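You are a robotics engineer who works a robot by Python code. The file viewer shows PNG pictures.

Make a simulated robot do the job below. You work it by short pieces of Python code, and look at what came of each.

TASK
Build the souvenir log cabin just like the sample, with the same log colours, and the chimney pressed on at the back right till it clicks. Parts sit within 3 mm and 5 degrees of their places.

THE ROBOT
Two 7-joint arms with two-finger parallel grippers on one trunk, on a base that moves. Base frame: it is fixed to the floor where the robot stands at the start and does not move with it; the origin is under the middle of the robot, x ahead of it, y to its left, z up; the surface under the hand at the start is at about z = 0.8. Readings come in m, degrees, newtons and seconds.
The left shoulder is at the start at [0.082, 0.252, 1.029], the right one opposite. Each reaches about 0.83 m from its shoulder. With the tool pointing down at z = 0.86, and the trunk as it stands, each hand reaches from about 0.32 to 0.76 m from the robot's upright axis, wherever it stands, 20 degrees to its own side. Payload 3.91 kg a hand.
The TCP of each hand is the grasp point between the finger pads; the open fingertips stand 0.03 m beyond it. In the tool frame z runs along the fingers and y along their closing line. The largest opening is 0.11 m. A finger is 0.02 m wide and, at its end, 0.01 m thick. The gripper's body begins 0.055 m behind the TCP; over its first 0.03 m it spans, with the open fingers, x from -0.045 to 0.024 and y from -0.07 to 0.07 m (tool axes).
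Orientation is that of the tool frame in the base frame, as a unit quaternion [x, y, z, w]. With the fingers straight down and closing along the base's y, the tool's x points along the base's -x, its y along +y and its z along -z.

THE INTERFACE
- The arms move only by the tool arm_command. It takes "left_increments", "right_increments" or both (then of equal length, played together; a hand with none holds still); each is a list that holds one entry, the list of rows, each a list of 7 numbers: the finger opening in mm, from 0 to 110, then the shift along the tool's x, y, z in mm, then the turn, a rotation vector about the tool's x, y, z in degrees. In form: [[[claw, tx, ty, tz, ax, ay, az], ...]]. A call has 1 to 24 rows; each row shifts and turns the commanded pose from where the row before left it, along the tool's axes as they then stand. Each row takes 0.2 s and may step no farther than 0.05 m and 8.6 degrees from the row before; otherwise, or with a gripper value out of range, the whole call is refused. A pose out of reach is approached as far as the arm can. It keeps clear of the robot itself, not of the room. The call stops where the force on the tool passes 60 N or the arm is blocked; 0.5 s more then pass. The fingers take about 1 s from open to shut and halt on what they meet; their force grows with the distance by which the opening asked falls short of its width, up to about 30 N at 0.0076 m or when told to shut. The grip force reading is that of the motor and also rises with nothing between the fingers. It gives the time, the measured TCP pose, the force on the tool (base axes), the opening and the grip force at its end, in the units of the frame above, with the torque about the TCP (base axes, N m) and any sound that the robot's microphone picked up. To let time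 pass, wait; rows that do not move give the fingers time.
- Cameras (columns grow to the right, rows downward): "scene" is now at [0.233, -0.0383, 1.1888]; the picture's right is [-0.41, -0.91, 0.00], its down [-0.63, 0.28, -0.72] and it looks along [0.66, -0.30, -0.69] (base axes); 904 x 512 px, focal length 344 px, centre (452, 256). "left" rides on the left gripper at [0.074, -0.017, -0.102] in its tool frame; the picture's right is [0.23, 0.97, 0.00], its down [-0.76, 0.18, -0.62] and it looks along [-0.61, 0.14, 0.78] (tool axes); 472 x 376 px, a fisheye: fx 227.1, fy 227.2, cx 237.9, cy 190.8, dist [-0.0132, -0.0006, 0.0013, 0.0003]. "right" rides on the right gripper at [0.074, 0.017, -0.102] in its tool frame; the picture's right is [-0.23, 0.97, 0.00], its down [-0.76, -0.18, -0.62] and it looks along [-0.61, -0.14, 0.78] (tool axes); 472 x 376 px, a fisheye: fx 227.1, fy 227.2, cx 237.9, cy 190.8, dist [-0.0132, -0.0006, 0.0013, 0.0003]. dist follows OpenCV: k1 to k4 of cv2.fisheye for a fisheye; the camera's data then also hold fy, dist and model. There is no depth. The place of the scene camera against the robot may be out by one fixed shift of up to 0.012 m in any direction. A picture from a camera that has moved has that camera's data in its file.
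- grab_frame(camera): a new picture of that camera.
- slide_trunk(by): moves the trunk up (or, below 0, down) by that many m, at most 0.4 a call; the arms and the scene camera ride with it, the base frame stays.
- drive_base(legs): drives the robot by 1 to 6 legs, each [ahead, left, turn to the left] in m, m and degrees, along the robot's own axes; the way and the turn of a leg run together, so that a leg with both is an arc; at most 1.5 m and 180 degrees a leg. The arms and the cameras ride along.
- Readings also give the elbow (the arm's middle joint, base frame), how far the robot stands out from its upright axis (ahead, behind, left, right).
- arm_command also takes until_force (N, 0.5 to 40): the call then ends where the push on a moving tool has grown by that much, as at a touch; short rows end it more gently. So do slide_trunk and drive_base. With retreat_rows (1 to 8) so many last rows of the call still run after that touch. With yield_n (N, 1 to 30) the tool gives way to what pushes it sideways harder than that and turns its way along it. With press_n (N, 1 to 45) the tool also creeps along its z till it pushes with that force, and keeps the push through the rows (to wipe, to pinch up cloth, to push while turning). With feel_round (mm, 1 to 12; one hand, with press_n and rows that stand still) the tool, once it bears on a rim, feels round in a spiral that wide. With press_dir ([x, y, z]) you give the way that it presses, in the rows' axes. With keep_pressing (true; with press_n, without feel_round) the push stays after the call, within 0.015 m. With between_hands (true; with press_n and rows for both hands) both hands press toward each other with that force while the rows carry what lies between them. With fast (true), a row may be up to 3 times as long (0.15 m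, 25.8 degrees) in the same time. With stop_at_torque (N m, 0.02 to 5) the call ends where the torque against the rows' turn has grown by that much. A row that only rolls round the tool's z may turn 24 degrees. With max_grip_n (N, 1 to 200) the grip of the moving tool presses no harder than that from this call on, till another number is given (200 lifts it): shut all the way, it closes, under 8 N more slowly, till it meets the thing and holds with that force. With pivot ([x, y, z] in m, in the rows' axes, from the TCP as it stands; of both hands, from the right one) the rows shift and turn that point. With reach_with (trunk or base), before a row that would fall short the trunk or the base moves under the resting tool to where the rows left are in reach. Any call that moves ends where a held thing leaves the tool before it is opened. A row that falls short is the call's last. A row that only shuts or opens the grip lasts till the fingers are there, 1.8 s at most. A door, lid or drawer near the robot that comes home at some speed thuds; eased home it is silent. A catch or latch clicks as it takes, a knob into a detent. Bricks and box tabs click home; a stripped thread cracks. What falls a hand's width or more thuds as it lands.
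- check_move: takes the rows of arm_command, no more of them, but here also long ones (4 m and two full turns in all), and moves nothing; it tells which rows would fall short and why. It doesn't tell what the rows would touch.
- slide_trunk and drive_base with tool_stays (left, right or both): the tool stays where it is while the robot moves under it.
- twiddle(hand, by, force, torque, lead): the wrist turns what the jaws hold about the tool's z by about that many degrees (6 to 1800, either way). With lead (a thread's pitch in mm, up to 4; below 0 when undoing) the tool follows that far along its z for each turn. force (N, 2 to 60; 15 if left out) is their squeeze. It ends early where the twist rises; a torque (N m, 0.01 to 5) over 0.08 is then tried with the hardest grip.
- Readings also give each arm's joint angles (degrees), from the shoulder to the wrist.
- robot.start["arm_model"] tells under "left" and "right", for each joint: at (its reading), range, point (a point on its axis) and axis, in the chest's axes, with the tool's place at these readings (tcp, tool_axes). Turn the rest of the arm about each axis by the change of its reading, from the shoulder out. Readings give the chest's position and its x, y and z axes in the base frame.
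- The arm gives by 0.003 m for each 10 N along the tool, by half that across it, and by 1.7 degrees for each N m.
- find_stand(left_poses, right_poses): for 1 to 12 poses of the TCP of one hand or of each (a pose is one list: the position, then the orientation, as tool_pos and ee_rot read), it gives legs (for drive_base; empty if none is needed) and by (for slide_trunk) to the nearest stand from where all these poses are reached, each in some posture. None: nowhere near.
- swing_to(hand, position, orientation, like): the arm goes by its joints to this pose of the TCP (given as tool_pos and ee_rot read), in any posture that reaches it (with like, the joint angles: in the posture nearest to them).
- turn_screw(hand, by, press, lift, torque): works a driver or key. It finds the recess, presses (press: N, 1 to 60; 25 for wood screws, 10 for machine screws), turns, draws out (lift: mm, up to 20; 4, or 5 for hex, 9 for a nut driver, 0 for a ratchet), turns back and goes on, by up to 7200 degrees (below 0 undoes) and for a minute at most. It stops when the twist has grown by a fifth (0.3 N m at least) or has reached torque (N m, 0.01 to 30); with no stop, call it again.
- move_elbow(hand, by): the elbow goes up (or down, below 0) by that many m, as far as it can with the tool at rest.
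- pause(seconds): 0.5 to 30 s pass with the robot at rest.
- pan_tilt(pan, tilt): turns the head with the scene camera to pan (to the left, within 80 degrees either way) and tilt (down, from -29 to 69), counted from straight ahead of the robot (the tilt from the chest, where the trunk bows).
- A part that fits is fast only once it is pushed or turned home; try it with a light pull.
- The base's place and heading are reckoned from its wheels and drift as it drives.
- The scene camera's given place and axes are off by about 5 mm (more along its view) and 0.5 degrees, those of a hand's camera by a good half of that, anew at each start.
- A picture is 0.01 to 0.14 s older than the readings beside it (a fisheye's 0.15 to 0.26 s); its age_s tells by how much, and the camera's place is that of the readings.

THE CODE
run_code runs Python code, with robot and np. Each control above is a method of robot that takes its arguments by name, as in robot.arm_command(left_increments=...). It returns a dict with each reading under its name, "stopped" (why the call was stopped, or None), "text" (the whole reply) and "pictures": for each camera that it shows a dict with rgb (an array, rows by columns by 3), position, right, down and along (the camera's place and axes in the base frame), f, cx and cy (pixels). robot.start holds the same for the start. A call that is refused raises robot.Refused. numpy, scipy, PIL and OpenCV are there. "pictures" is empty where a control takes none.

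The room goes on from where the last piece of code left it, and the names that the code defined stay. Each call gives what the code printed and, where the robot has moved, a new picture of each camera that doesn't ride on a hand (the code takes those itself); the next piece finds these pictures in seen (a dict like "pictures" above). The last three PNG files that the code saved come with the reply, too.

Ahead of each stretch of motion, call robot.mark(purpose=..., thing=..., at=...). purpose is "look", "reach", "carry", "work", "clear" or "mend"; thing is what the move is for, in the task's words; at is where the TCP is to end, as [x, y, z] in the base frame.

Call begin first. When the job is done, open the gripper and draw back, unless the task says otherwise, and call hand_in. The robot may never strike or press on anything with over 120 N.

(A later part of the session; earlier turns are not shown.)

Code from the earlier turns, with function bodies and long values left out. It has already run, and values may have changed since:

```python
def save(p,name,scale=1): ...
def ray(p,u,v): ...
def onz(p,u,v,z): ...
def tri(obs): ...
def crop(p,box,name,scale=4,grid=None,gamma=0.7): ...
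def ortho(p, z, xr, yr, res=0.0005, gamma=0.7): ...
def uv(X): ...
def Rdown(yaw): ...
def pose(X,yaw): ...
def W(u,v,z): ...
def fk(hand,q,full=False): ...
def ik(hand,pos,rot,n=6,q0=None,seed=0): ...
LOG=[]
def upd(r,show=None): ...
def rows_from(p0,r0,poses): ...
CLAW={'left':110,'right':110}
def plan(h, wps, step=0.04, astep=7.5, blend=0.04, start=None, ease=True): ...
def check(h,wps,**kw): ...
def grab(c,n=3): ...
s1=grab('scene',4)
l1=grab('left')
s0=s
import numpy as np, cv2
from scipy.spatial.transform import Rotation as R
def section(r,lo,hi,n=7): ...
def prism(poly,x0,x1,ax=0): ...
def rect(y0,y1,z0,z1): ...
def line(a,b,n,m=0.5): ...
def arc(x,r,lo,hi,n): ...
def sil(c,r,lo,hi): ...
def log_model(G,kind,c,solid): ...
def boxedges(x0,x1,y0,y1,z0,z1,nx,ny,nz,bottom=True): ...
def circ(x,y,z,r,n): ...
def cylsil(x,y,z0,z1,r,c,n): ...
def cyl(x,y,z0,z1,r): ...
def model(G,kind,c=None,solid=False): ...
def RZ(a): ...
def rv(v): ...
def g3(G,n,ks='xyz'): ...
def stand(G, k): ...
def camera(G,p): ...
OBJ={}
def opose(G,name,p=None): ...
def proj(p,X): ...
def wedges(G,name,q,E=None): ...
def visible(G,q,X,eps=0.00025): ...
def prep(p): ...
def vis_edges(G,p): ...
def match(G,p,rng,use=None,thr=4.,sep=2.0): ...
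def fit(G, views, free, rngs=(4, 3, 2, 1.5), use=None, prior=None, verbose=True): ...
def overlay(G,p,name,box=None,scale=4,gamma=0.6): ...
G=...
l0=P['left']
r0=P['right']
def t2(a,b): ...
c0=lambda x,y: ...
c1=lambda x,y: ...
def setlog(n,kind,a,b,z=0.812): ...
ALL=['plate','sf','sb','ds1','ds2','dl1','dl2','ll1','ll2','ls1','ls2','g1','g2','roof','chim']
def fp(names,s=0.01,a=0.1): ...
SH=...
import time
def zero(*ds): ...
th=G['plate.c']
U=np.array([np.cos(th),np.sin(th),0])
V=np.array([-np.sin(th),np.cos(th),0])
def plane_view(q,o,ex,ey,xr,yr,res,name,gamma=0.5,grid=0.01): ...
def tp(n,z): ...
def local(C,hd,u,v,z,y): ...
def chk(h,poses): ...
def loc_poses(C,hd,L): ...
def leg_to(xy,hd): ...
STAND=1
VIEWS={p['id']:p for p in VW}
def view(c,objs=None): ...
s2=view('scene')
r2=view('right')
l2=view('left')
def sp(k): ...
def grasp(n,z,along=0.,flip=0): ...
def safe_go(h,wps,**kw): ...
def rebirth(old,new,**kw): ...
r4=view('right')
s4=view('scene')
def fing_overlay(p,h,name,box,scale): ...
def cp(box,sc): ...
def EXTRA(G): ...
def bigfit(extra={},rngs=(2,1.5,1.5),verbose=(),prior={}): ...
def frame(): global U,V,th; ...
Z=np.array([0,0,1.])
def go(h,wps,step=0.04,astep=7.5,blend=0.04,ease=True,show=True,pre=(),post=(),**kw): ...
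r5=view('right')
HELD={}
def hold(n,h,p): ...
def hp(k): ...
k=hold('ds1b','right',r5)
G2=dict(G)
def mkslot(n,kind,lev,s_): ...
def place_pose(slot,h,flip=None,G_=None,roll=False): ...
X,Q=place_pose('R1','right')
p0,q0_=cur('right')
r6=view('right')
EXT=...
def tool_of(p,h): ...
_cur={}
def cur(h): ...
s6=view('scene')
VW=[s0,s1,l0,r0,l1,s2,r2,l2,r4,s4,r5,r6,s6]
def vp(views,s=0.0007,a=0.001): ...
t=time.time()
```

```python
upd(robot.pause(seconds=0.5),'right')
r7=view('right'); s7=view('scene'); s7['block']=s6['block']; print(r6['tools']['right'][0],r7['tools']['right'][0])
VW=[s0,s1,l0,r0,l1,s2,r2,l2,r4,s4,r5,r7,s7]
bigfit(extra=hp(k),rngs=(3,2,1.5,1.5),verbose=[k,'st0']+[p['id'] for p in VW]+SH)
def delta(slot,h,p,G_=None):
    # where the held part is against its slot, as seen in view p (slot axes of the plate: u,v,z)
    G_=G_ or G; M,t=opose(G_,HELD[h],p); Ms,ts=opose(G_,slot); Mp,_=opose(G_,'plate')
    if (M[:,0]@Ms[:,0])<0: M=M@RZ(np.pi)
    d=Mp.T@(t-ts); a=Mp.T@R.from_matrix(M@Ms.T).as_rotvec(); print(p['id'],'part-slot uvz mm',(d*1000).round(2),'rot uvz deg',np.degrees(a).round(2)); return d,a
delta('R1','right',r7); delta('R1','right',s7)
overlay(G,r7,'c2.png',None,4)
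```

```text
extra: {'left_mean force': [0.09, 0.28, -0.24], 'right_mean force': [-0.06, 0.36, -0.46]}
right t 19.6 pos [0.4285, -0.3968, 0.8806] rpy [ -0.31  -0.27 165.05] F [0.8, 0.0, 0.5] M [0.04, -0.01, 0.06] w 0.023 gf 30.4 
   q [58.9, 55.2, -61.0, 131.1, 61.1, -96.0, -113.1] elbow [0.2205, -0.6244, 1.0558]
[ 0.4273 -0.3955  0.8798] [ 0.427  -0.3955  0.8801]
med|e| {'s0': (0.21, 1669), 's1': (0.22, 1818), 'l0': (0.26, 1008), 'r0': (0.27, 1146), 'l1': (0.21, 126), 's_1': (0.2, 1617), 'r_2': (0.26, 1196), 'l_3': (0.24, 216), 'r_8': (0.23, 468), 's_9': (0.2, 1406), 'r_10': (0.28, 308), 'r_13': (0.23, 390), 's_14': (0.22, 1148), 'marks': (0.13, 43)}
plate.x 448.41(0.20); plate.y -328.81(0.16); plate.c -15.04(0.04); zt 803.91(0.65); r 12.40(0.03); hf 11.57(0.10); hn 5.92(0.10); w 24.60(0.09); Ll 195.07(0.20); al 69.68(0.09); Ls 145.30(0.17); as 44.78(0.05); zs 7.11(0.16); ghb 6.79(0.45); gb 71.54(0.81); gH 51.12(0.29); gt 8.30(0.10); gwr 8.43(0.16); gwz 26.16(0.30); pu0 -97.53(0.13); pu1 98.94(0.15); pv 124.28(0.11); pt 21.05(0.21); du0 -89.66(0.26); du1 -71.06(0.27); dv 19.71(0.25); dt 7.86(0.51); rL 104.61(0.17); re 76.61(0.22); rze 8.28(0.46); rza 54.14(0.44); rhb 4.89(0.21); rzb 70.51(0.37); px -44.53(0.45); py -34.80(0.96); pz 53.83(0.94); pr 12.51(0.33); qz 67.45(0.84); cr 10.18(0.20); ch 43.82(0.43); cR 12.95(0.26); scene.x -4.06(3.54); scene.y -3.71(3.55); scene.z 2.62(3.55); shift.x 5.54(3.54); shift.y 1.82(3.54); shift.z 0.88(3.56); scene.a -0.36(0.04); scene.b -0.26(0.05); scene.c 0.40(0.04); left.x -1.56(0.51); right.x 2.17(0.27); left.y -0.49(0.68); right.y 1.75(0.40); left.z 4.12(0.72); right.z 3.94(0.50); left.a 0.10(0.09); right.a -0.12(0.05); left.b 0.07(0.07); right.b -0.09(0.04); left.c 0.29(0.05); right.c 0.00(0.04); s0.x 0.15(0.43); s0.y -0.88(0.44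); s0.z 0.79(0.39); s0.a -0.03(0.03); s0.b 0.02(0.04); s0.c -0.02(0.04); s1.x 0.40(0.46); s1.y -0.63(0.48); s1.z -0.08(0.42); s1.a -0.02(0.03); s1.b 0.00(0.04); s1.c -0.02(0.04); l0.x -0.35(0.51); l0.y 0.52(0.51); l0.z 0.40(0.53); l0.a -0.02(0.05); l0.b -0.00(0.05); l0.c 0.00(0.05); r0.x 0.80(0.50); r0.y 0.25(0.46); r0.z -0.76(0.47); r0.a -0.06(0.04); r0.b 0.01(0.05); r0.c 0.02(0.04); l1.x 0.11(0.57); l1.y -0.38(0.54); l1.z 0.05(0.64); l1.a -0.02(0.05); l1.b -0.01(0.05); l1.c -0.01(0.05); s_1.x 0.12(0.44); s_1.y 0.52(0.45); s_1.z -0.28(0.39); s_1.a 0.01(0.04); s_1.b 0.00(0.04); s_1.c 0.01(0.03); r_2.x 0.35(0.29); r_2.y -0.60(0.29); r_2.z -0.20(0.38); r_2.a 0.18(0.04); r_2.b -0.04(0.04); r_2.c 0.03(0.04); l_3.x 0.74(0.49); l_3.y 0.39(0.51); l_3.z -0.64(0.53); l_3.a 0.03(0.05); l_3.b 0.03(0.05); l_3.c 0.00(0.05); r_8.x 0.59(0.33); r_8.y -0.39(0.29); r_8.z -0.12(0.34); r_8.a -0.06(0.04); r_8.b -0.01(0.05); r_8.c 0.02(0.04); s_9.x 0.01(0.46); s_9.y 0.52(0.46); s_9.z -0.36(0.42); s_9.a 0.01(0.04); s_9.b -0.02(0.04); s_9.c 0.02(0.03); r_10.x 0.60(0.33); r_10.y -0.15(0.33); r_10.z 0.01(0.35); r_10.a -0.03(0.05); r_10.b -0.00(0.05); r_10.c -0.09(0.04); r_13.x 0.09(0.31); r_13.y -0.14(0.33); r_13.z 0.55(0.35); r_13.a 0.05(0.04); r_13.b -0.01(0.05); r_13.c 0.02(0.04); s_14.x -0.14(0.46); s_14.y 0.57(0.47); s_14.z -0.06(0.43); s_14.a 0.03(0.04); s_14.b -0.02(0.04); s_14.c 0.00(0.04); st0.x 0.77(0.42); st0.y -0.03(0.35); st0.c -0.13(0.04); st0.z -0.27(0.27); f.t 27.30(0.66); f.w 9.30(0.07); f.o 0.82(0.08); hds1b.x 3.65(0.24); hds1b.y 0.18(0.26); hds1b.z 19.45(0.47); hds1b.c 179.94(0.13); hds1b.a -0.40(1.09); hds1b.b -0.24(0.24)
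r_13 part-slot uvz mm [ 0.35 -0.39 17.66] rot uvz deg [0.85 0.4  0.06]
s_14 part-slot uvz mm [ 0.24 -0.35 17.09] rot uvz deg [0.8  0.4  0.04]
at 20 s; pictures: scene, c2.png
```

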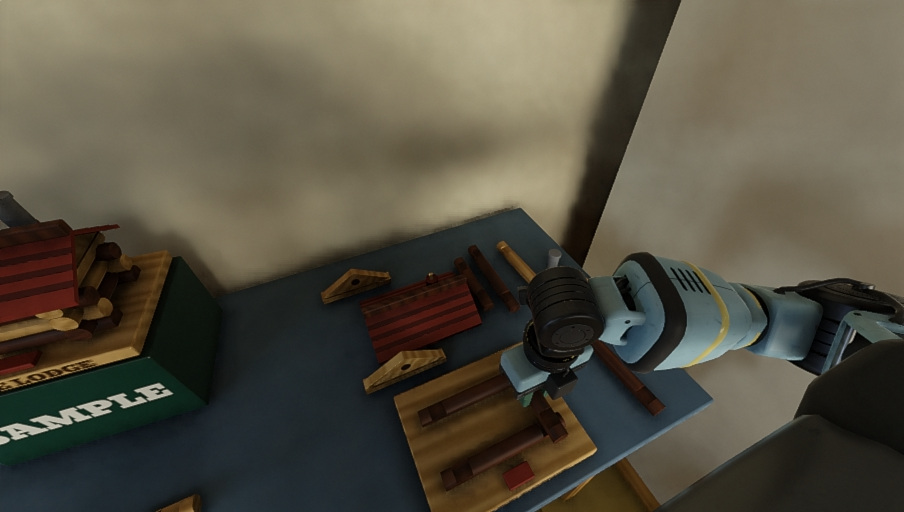

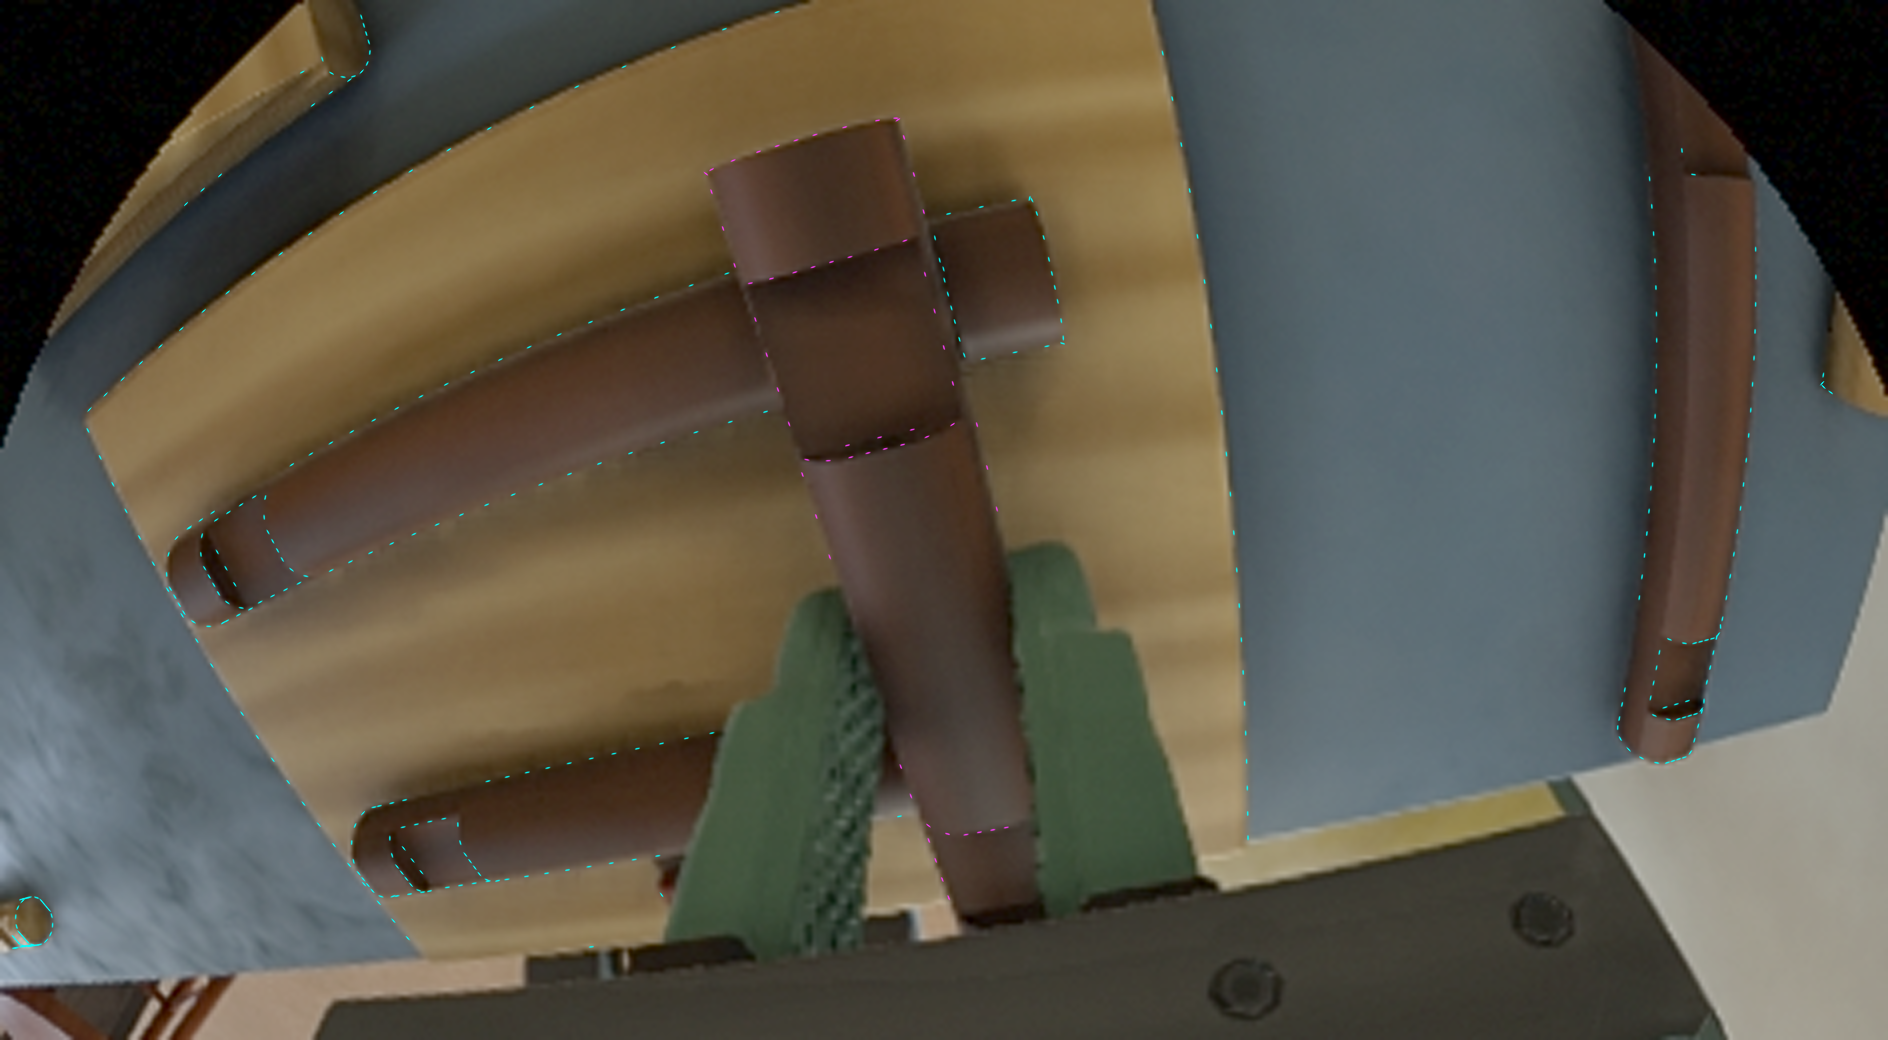

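```python
frame()
def corrected(h,d,a,gain=(0.5,1,1),G_=None):
    # tool pose that puts the held part right over its slot at the present height; and the height above the seat
    G_=G_ or G; p,q=cur(h); Mp=stand(G_,STAND)[0].T@opose(G_,'plate')[0]; c=p+q.apply(g3(G_,HELD[h])); dq=R.from_rotvec(-Mp@(a*np.array(gain)))
    return c-Mp@(d*[1,1,0])+dq.apply(p-c),dq*q
def lower(h,d,a,over=0.002,force=4,first=0.003,**kw):
    X,Q=corrected(h,d,a,**kw); c=CLAW[h]
    return go(h,[(X-Z*first,Q,c),(X-Z*(d[2]+over),Q,c)],step=0.003,blend=0.0005,ease=False,until_force=force,post=[c,c])
def local_fit(p,h,slot,extra={},rngs=(3,2,1.5),verbose=False,use=None):
    k=HELD[h]; G_=dict(G); fit(G_,[p],{**vp([p],0.003,0.003),**{k+'.x':0.001,k+'.y':0.0003,k+'.z':0.0003,k+'.c':0.002,k+'.b':0.003},**extra},rngs=rngs,verbose=verbose,use=use)
    print('view off',(g3(G_,p['id'])*1000).round(2),np.degrees(g3(G_,p['id'],'abc')).round(2),'in hand',(g3(G_,k)*1000).round(2),np.degrees(g3(G_,k,'abc')).round(2))
    return (G_,)+delta(slot,h,p,G_)
d,a=delta('R1','right',r7)
r=lower('right',d,a)
r8=view('right'); G_,d,a=local_fit(r8,'right','R1'); overlay(G_,r8,'c2.png',None,4)
```

```text
r_13 part-slot uvz mm [ 0.35 -0.39 17.66] rot uvz deg [0.85 0.4  0.06]
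STOPPED: stopped in row 8 (right hand): the force on the tool changed by as much as was asked; the commanded pose now lies on the row's line, as far along as the tool got
extra: {"right joints allow a turn about the tool's z of": [300.0, -60.0], 'stopped in row 8 (right hand)': "the force on the tool changed by as much as was asked; the commanded pose now lies on the row's line, as far along as the tool got"}
right t 21.8 pos [0.4264, -0.3963, 0.8638] rpy [ -0.14   0.21 165.07] F [0.0, -0.3, 0.6] M [-0.01, 0.04, 0.02] w 0.023 gf 30.1 
   q [57.3, 54.9, -62.4, 130.0, 58.1, -94.1, -113.6] elbow [0.2149, -0.6198, 1.0436]
   miss uvz mm [-0.8 -1.6  2.6] rot [0.09 0.09 0.1 ] chest [0.1914, -0.0875, 1.2097] [0.1671, -0.0781, -15.2]
view off [0.51 0.31 0.36] [ 0.19  0.01 -0.07] in hand [ 3.62  0.18 19.48] [ -0.4   -0.23 179.92]
r_15 part-slot uvz mm [-0.68 -0.6   0.46] rot uvz deg [ 0.66  0.14 -0.  ]
at 22 s; pictures: scene, c2.png
```

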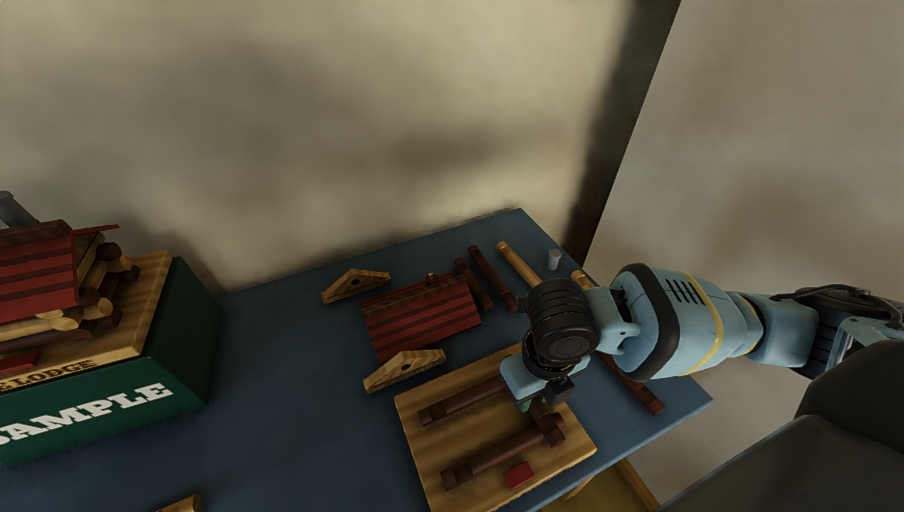

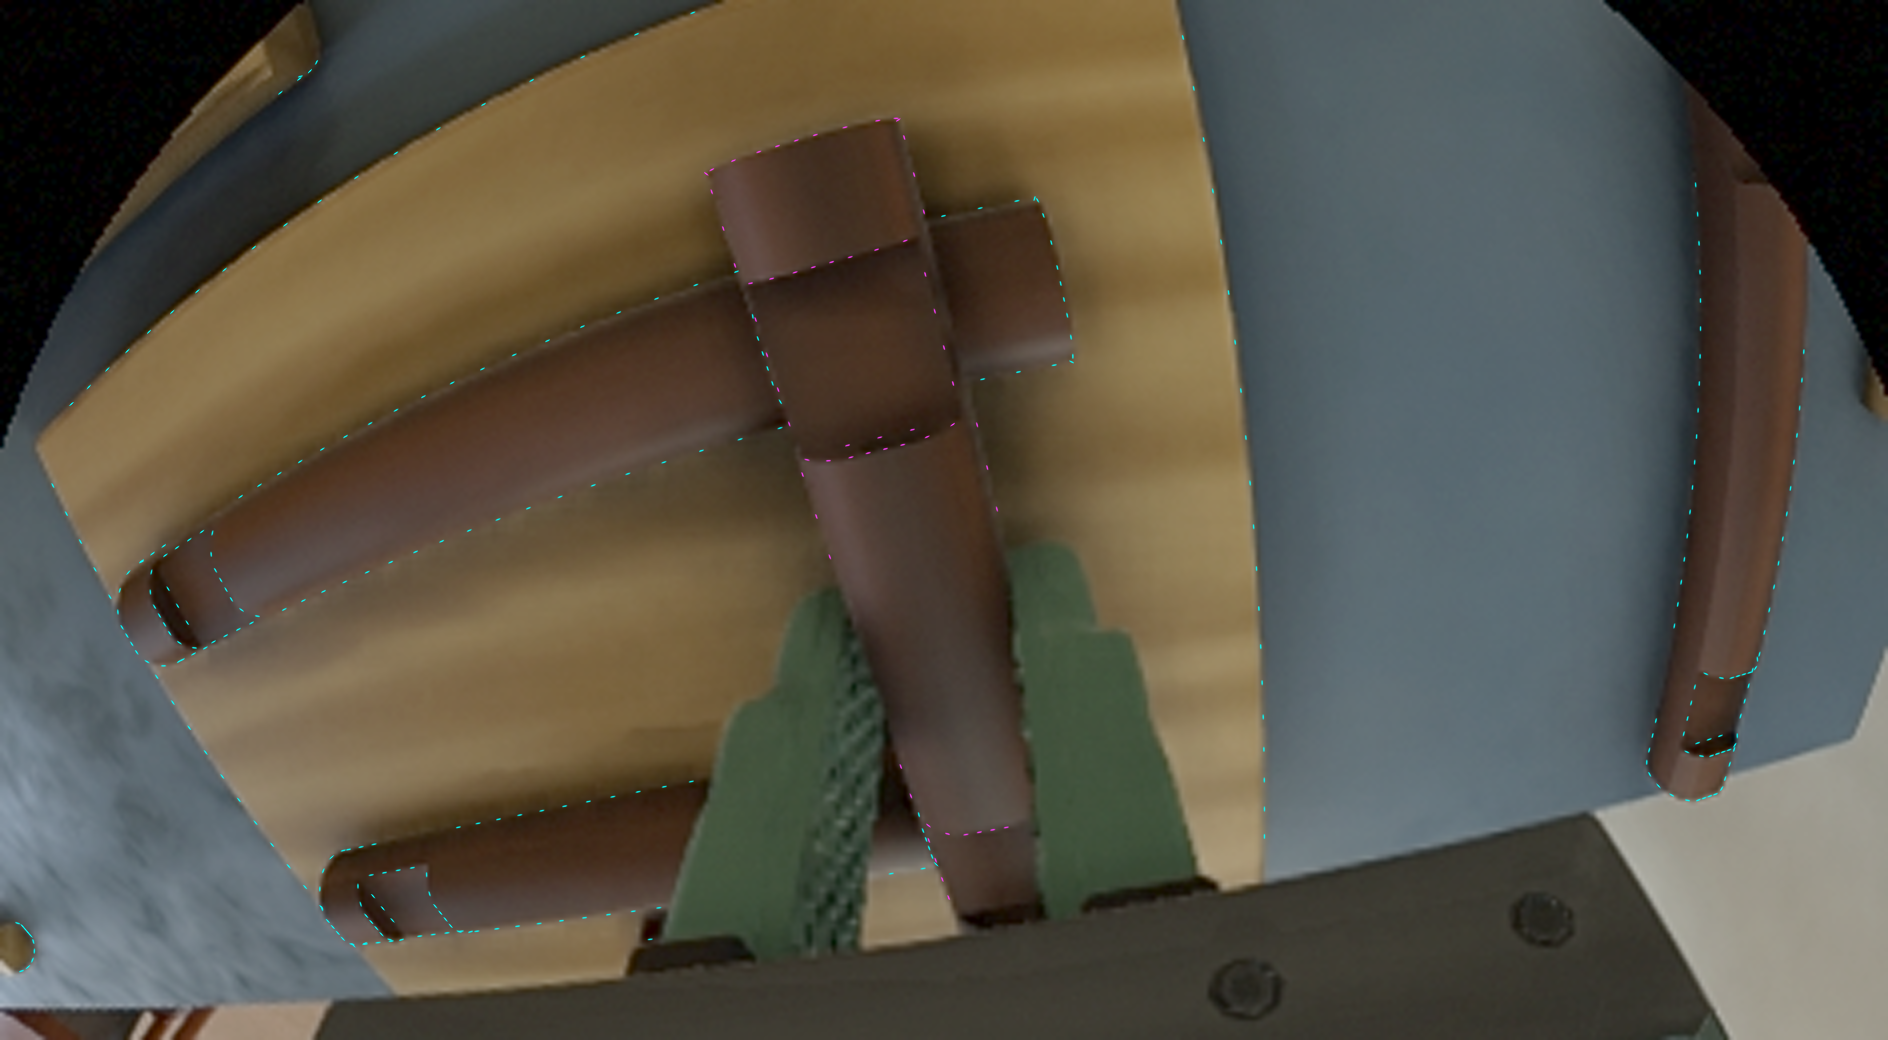

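```python
Mr,tr_=opose(G,'roof'); M2,t2_=opose(G,'ds2'); M3,t3=opose(G,'dl2')
for y in (0.04,0,-0.02,-0.04,-0.06): print('roof edge in log frame',M2.T@(tr_+Mr@[-G['rL'],y,G['rza']-abs(y)*(G['rza']-G['rze'])/G['re']]-t2_)*1000)
print('dl2',M2.T@(t3-t2_)*1000)
p0,q0_=cur('right')
L=[(p0+Z*0.07,q0_),grasp('ds2',0.93,0.018,180),grasp('ds2',0.836,0.018,180),grasp('ds2',0.93,0.018,180),grasp('L1',0.93,0.018,180),grasp('L1',0.865,0.018,180),grasp('ll1',0.91,0,180),grasp('ll1',0.835,0,180),grasp('F2',0.92,0,0),grasp('F2',0.875,0,0),grasp('ll2',0.91,0,180),grasp('ll2',0.835,0,180)]
chk('right',L);
```

```text
roof edge in log frame [-61.6309  28.8735  18.6287]
roof edge in log frame [-21.6309  28.8348  42.5753]
roof edge in log frame [-1.6309 28.8154 30.602 ]
roof edge in log frame [18.3691 28.796  18.6287]
roof edge in log frame [38.3691 28.7767  6.6554]
dl2 [ -0.6837 -46.7002   0.    ]
every row is in reach
at 22 s; pictures: scene
```

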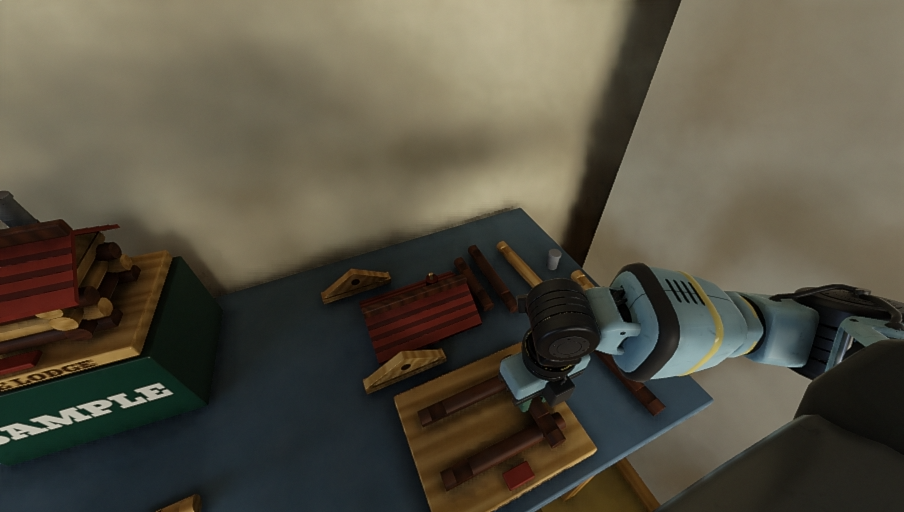

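```python
def placed(h,slot):
    ALL[ALL.index(HELD[h])]=slot; HELD.pop(h)
robot.mark(purpose='clear',thing='dark short log',at=(p0+Z*0.06).tolist())
go('right',[],pre=[34],show=False); placed('right','R1')
X,Q=grasp('ds2',0.836,0.019,180); X=X-V*0.0007
robot.mark(purpose='reach',thing='second dark short log',at=X.tolist())
safe_go('right',[(p0*[1,1,0]+Z*0.925,q0_,34),(X*[1,1,0]+Z*0.925,Q,30),(X*[1,1,0]+Z*0.875,Q,30)],step=0.035,blend=0.025,post=[30,30,30])
r9=view('right')
G_=dict(G); fit(G_,[r9],{**vp([r9],0.002,0.002),**fp(['ds2','dl2','roof','ll2','chim'],0.001,0.005)},rngs=(3,2,1.5))
overlay(G_,r9,'c2.png',None,4)
def rel(G_,n,p,h):
    OBJ['_t']=dict(kind='short',par='tool',hand=h); Mt,tt=opose(G_,'_t',p); M,t=opose(G_,n,p)
    if Mt[:,0]@M[:,0]<0: Mt=Mt@RZ(np.pi)
    d=M.T@(tt-t); a=R.from_matrix(M.T@Mt).as_rotvec(); print('TCP in',n,(d*1000).round(2),np.degrees(a).round(2)); return d,a
rel(G_,'ds2',r9,'right'); rel(G_,'roof',r9,'right');
```

```text
extra: {'left_mean force': [-0.39, -0.06, -0.11], 'right_mean force': [0.13, -0.03, 0.31], "right joints allow a turn about the tool's z of": [300.0, -60.0]}
   miss uvz mm [-0.  -0.  -0.1] rot [-0.01  0.03 -0.  ] chest [0.1914, -0.0876, 1.2097] [0.1671, -0.0781, -15.2]
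13 rows: every row is in reach
extra: {'left_mean force': [0.33, -0.16, 0.0], 'right_mean force': [0.15, 0.1, -0.16], "right joints allow a turn about the tool's z of": [360.0, -10.0]}
right t 25.6 pos [0.7021, -0.5077, 0.8758] rpy [  0.     0.   165.07] F [0.0, -0.1, -0.2] M [0.01, 0.03, 0.03] w 0.0309 gf 0.0 
   q [83.5, 24.4, -60.9, 52.7, 61.1, -89.4, -157.8] elbow [0.3964, -0.5223, 1.0805]
   miss uvz mm [-0.   1.9  0.3] rot [ 0.13 -0.03  0.15] chest [0.1914, -0.0877, 1.2097] [0.1671, -0.0781, -15.2]
med|e| {'r_16': (0.26, 618)}
r_16.x -1.33(0.36); r_16.y 0.28(0.39); r_16.z 0.90(0.25); r_16.a 0.08(0.04); r_16.b 0.05(0.07); r_16.c -0.03(0.04); ds2.x 683.13(0.27); ds2.y -504.09(0.37); ds2.c -15.04(0.20); dl2.x 670.47(0.28); dl2.y -549.48(0.35); dl2.c -15.48(0.16); roof.x 697.68(0.24); roof.y -370.80(0.40); roof.c 74.74(0.11); ll2.x 634.10(0.30); ll2.y -617.45(0.34); ll2.c -11.45(0.15); chim.x 609.56(0.58); chim.y -685.14(0.50)
TCP in ds2 [17.53  0.88 60.83] [0.2  0.04 0.13]
TCP in roof [-131.47  -38.57   72.4 ] [  0.19  -0.13 -89.64]
at 26 s; pictures: scene, c2.png
```

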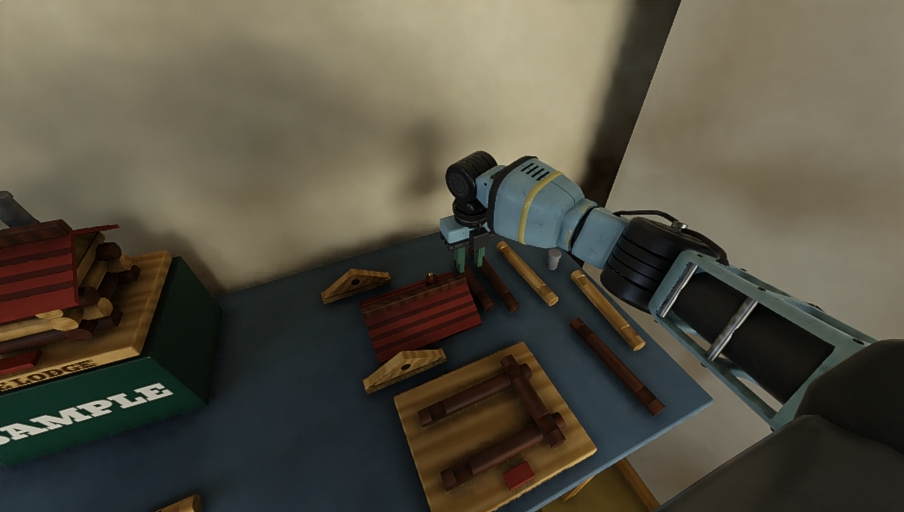

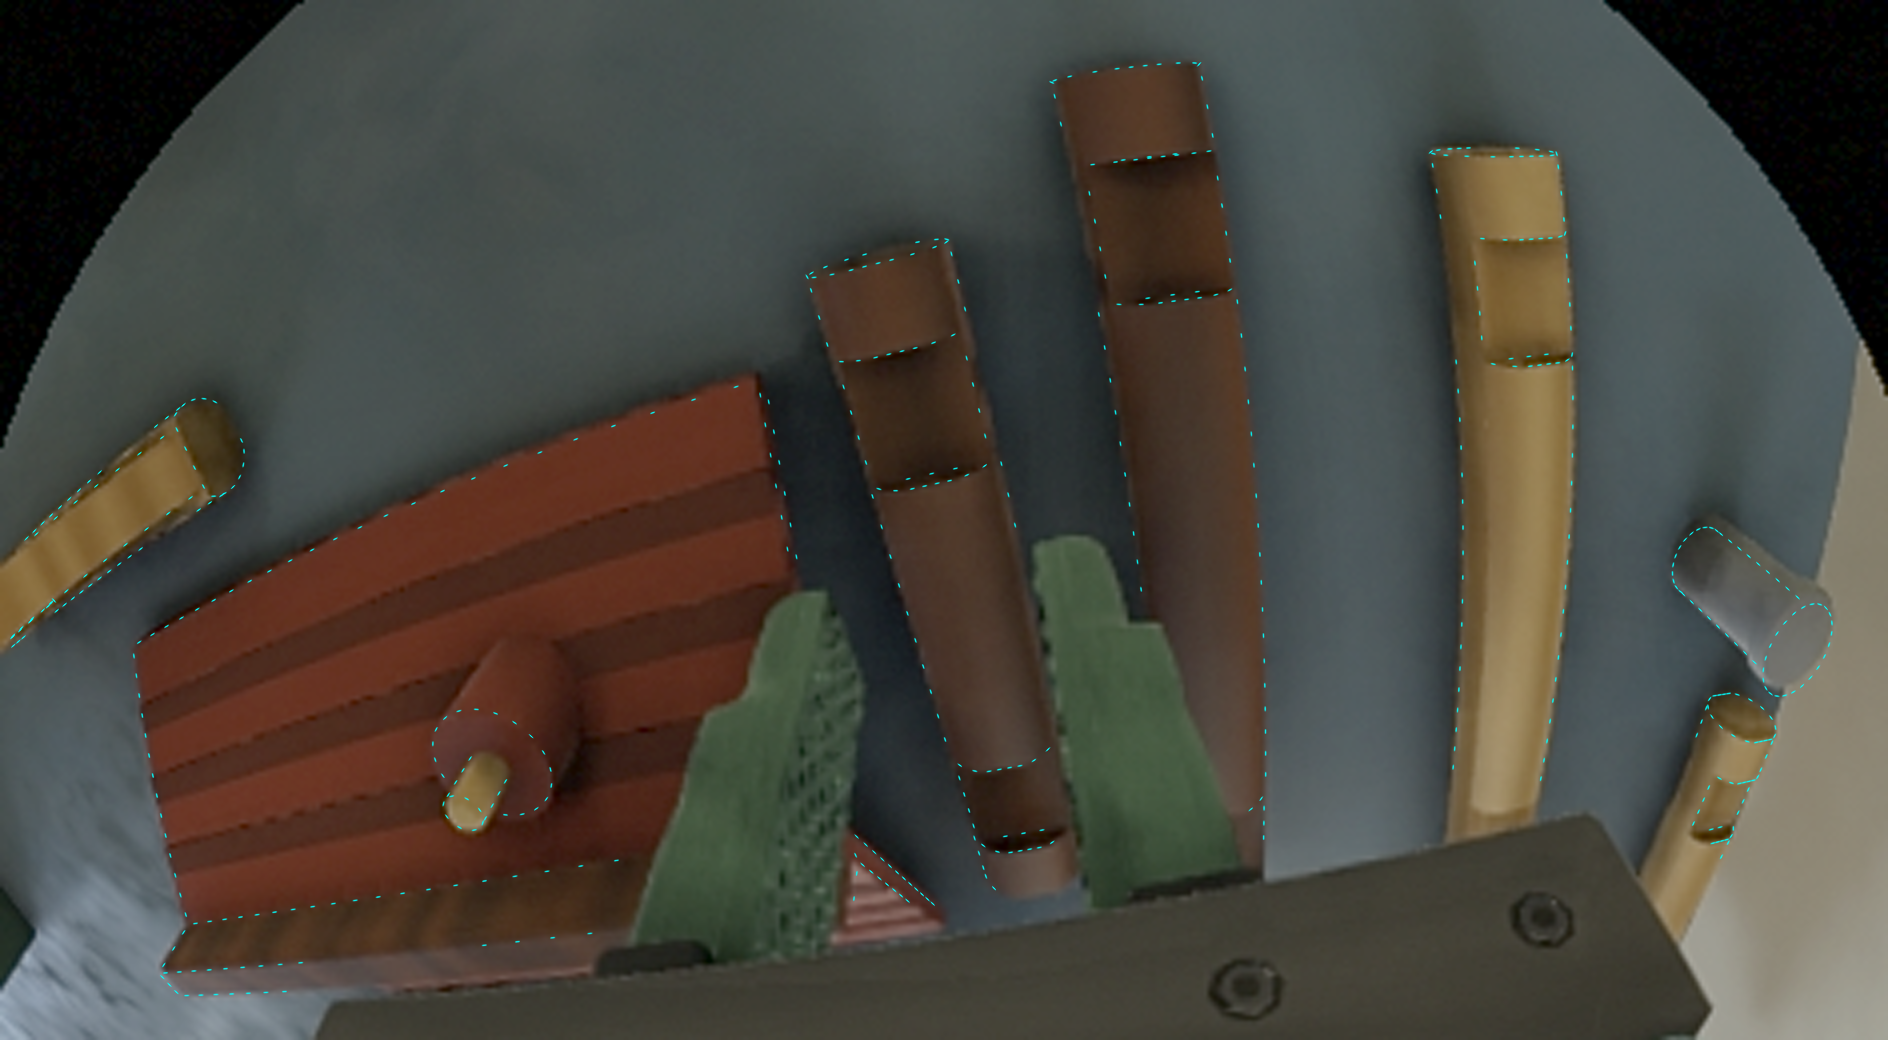

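```python
def descend_to(G_,n,p,h,target,rotgain=1.):
    d,a=rel(G_,n,p,h); M=stand(G_,STAND)[0].T@opose(G_,n)[0]; X,Q=cur(h)
    return X+M@(np.array(target)-d),R.from_rotvec(-M@a*rotgain)*Q
X,Q=descend_to(G_,'ds2',r9,'right',(0.0195,-0.001,0.0205),0)
r=go('right',[(X+Z*0.033,Q,30),(X,Q,30)],step=0.005,blend=0.002,ease=False,until_force=5)
r10=view('right'); fit(G_,[r10],{**vp([r10],0.002,0.002)},rngs=(3,2,1.5)); d,a=rel(G_,'ds2',r10,'right')
if not r['stopped'] and abs(d[1])<0.003 and d[2]<0.0225:
    go('right',[],pre=[0]); r11=view('right'); overlay(G_,r11,'c2.png',None,4)
else: overlay(G_,r10,'c2.png',None,4)
```

```text
TCP in ds2 [17.53  0.88 60.83] [0.2  0.04 0.13]
extra: {"right joints allow a turn about the tool's z of": [350.0, -10.0]}
right t 27.8 pos [0.705, -0.5124, 0.836] rpy [  0.     0.   165.07] F [-0.5, 0.1, -0.4] M [0.01, -0.02, -0.01] w 0.0309 gf 0.1 
   q [81.7, 21.6, -61.3, 45.2, 59.9, -84.2, -161.5] elbow [0.3983, -0.5049, 1.0695]
   miss uvz mm [ 0.5 -3.   1.4] rot [ 0.04 -0.01  0.02] chest [0.1914, -0.0876, 1.2097] [0.1671, -0.0781, -15.2]
med|e| {'r_17': (0.29, 500)}
r_17.x -0.78(0.14); r_17.y 1.33(0.13); r_17.z 1.85(0.16); r_17.a 0.08(0.03); r_17.b 0.06(0.06); r_17.c -0.05(0.03)
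TCP in ds2 [20.26 -2.85 22.88] [0.23 0.03 0.14]
at 28 s; pictures: scene, c2.png
```

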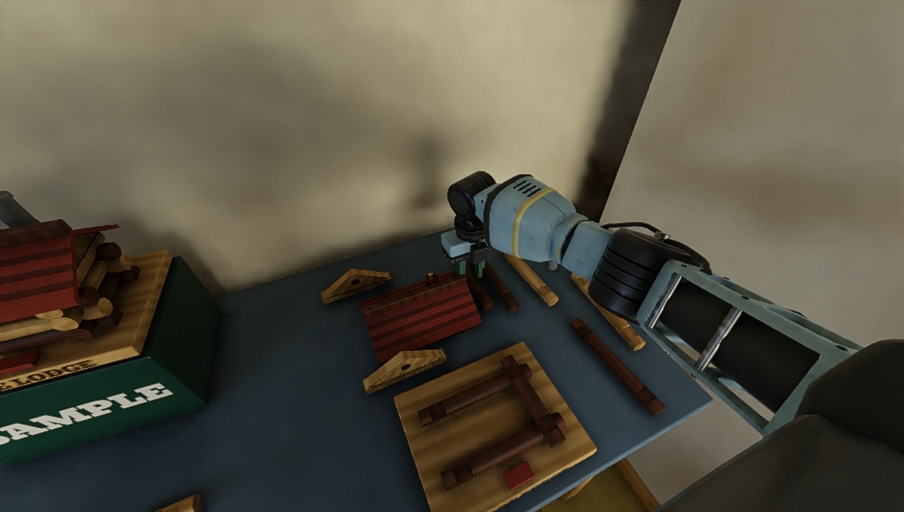

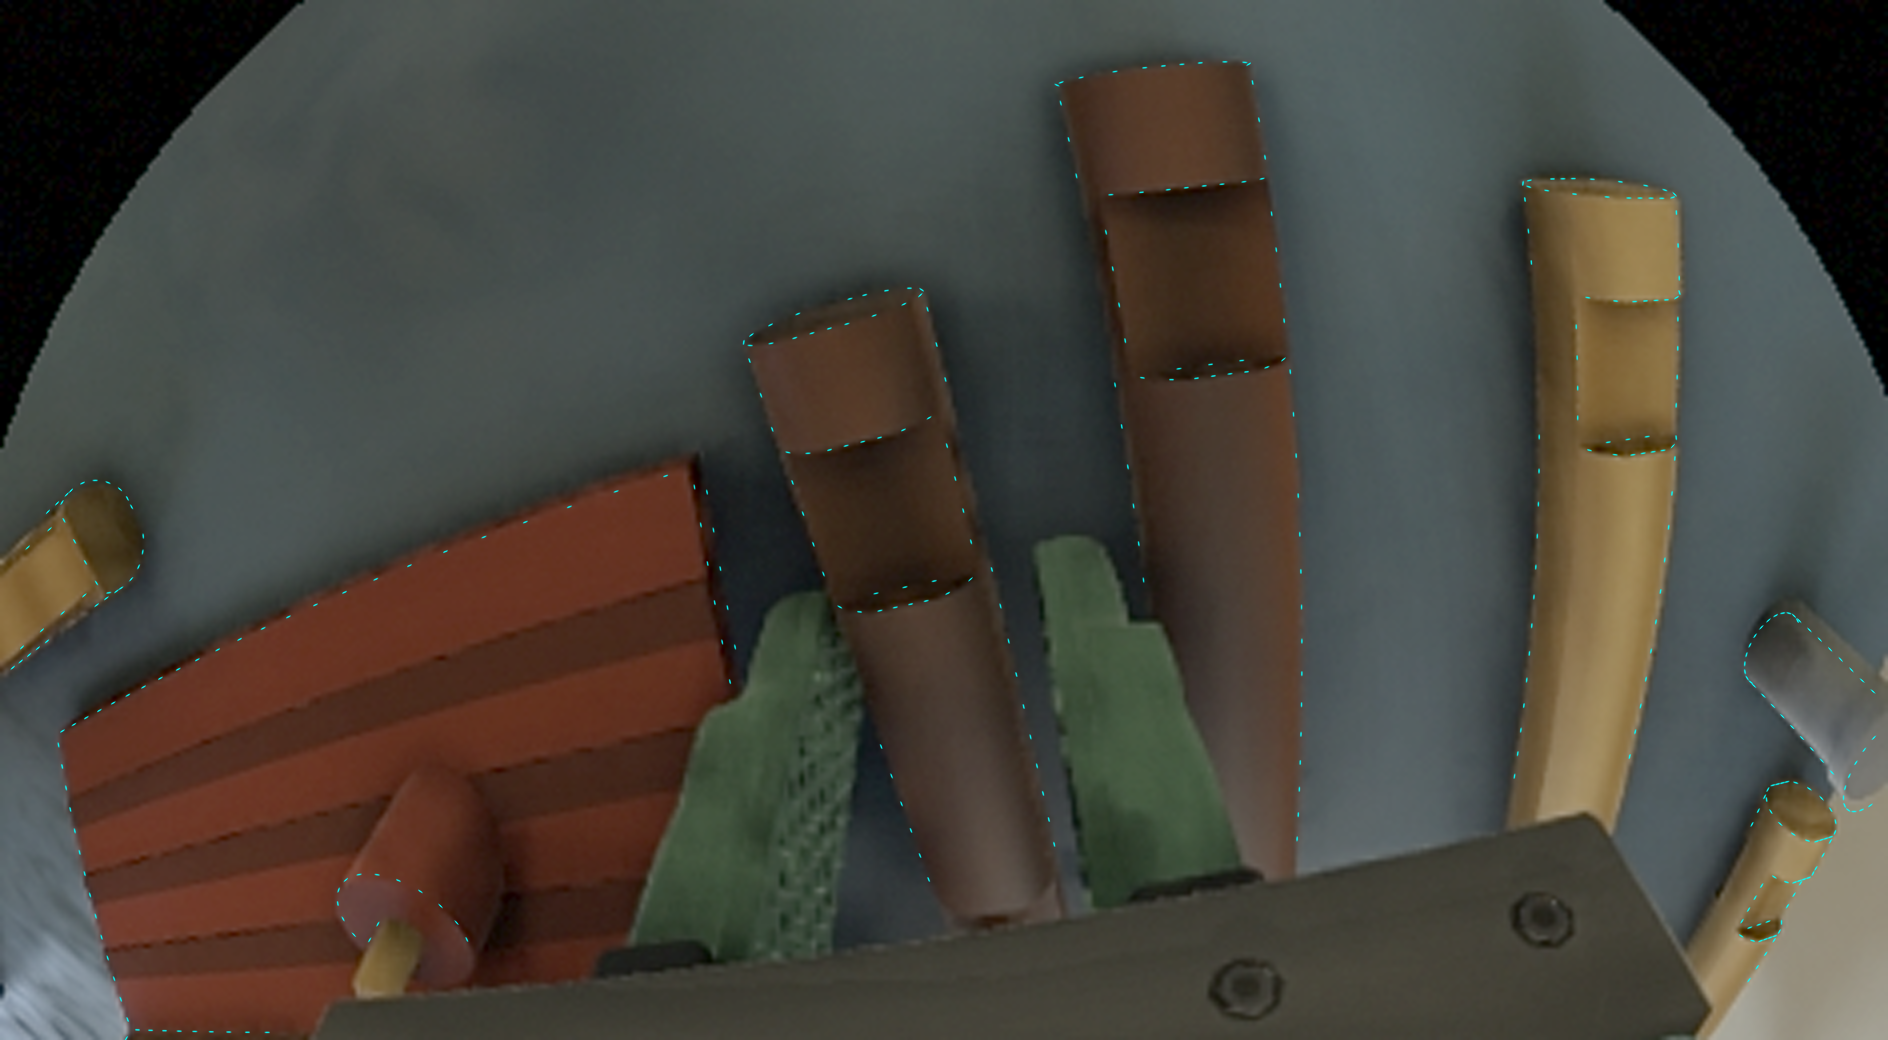

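```python
X,Q=cur('right')
go('right',[(X+V*0.0015-Z*0.001-U*0.0005,Q,30)],post=[0])
for n in ('ds2','dl2','roof','ll2','chim'):
    for q in 'xyc': G[n+'.'+q]=G_.get(n+'.'+q,0)
def take(n,h,show=True):
    p=view(h); p['skip']=[n]; fit(G,[p],vp([p],0.002,0.002),rngs=(3,2,1.5),verbose=False); p['skip']=[]
    d,a=rel(G,n,p,h); k=hold(n,h,p)
    OBJ['_t']=dict(kind='short',par='tool',hand=h); Mt,tt=opose(G,'_t',p); tl=np.diag([1.,-1,-1])@Mt.T@(opose(G,n)[1]-tt); G[k+'.x'],G[k+'.z']=tl[0],tl[2]
    fit(G,[p],hp(k),rngs=(4,3,2,1.5),use=[k])
    if show: overlay(G,p,'c.png',None,3)
    return p
r11=take('ds2','right')
```

```text
extra: {"right joints allow a turn about the tool's z of": [350.0, -10.0]}
right t 28.4 pos [0.7035, -0.5125, 0.8339] rpy [ -0.01   0.11 165.07] F [0.6, 0.5, 1.3] M [-0.02, 0.05, 0.03] w 0.023 gf 29.8 
   q [81.5, 21.5, -61.3, 45.5, 59.8, -84.1, -161.2] elbow [0.3983, -0.5049, 1.0695]
   miss uvz mm [-0.6  1.3 -0.4] rot [-0.14 -0.04 -0.05] chest [0.1917, -0.0872, 1.2114] [0.1671, -0.0781, -15.2]
TCP in ds2 [19.89 -1.38 19.13] [ 0.18 -0.01  0.13]
expected in hand [-20.3787  -1.3382  19.4894] [-0.0266  0.0865  0.    ]
med|e| {'r_18': (0.31, 38)}
hds2.x -20.05(0.24); hds2.y 0.24(0.27); hds2.z 19.04(0.44); hds2.c -0.18(0.23); hds2.a -0.08(1.13); hds2.b 0.10(0.28)
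at 28 s; pictures: scene, c.png
```

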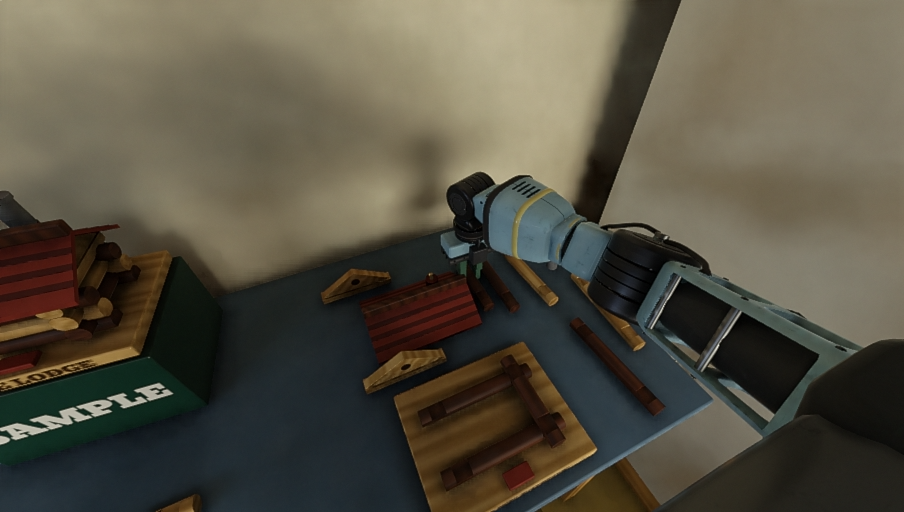

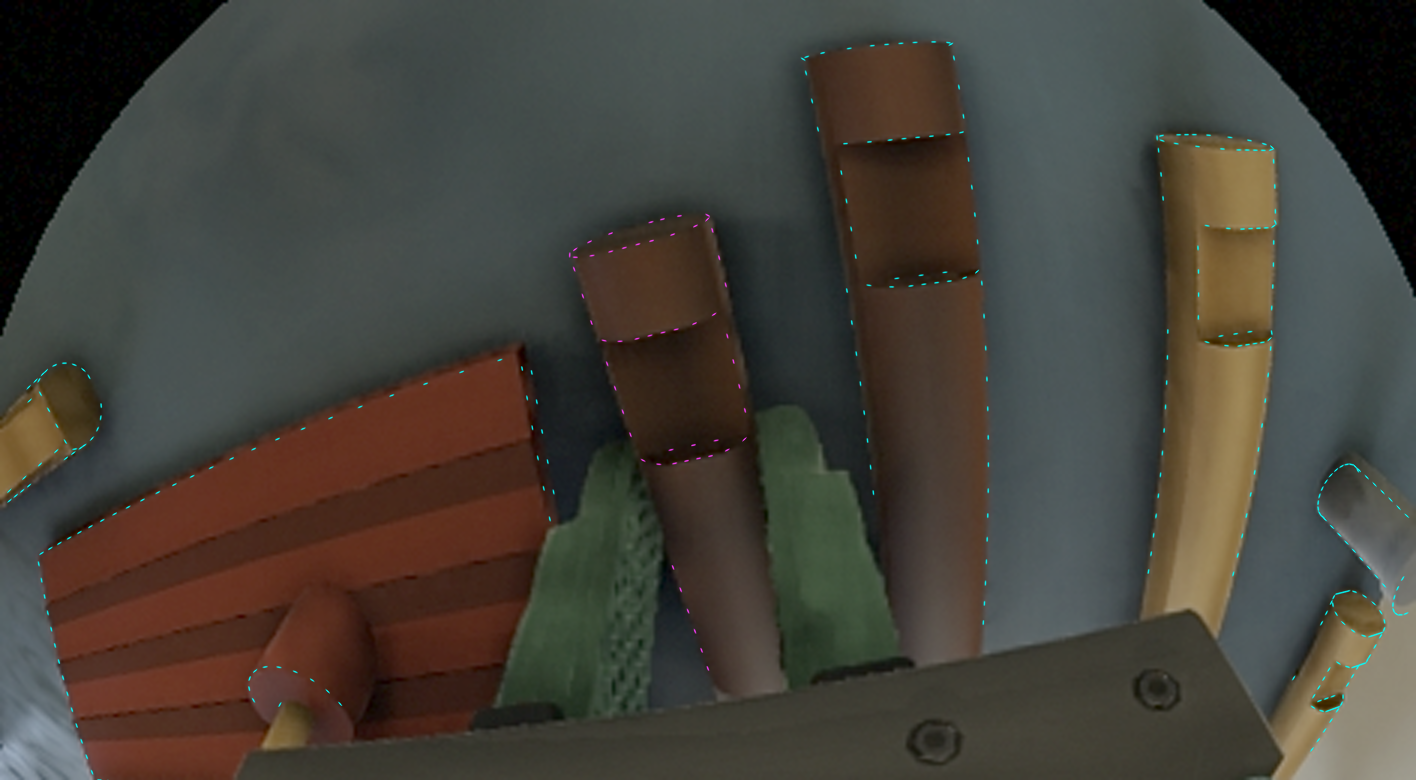

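```python
_pp=place_pose
def place_pose(slot,h,yaw,**kw):
    ref=Rdown(yaw+np.degrees(th)); c=[_pp(slot,h,flip=f,**kw) for f in(False,True)]
    X,Q=min(c,key=lambda x:(x[1]*ref.inv()).magnitude()); assert (Q*ref.inv()).magnitude()<0.5
    return X,Q
def at(X,z): return np.array([X[0],X[1],z])
X,Q=place_pose('L1','right',180); p0,q0_=cur('right'); print(uv(X),np.degrees((Q*q0_.inv()).magnitude()))
robot.mark(purpose='carry',thing='second dark short log',at=X.tolist())
safe_go('right',[(at(p0,0.935)-V*0.003,q0_,0),(at(X,0.925),Q,0),(X+Z*0.011,Q,0)],step=0.033,blend=0.025,post=[0,0,0])
r12=view('right'); G_,d,a=local_fit(r12,'right','L1'); overlay(G_,r12,'c2.png',None,4)
```

```text
[ 0.5384 -0.1312  0.8626] 0.055991076770464505
16 rows: every row is in reach
extra: {'left_mean force': [-0.13, 0.11, 0.01], 'right_mean force': [0.29, 0.35, -0.48], "right joints allow a turn about the tool's z of": [280.0, -80.0]}
right t 32.3 pos [0.4882, -0.2656, 0.8743] rpy [ -0.01   0.11 165.07] F [1.3, 0.0, -0.4] M [-0.01, 0.0, 0.01] w 0.023 gf 29.6 
   q [74.4, 30.7, -78.9, 118.8, 60.7, -97.2, -97.0] elbow [0.348, -0.5412, 1.0402]
   miss uvz mm [1.  1.3 0.5] rot [0.12 0.01 0.  ] chest [0.1914, -0.0858, 1.2114] [0.1671, -0.0781, -15.2]
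view off [-0.24 -0.34 -0.06] [ 0.01 -0.03 -0.13] in hand [-19.99   0.25  19.01] [-0.08  0.1  -0.21]
r_19 part-slot uvz mm [ 0.97  1.18 11.42] rot uvz deg [ 0.06 -0.01 -0.16]
at 32 s; pictures: scene, c2.png
```

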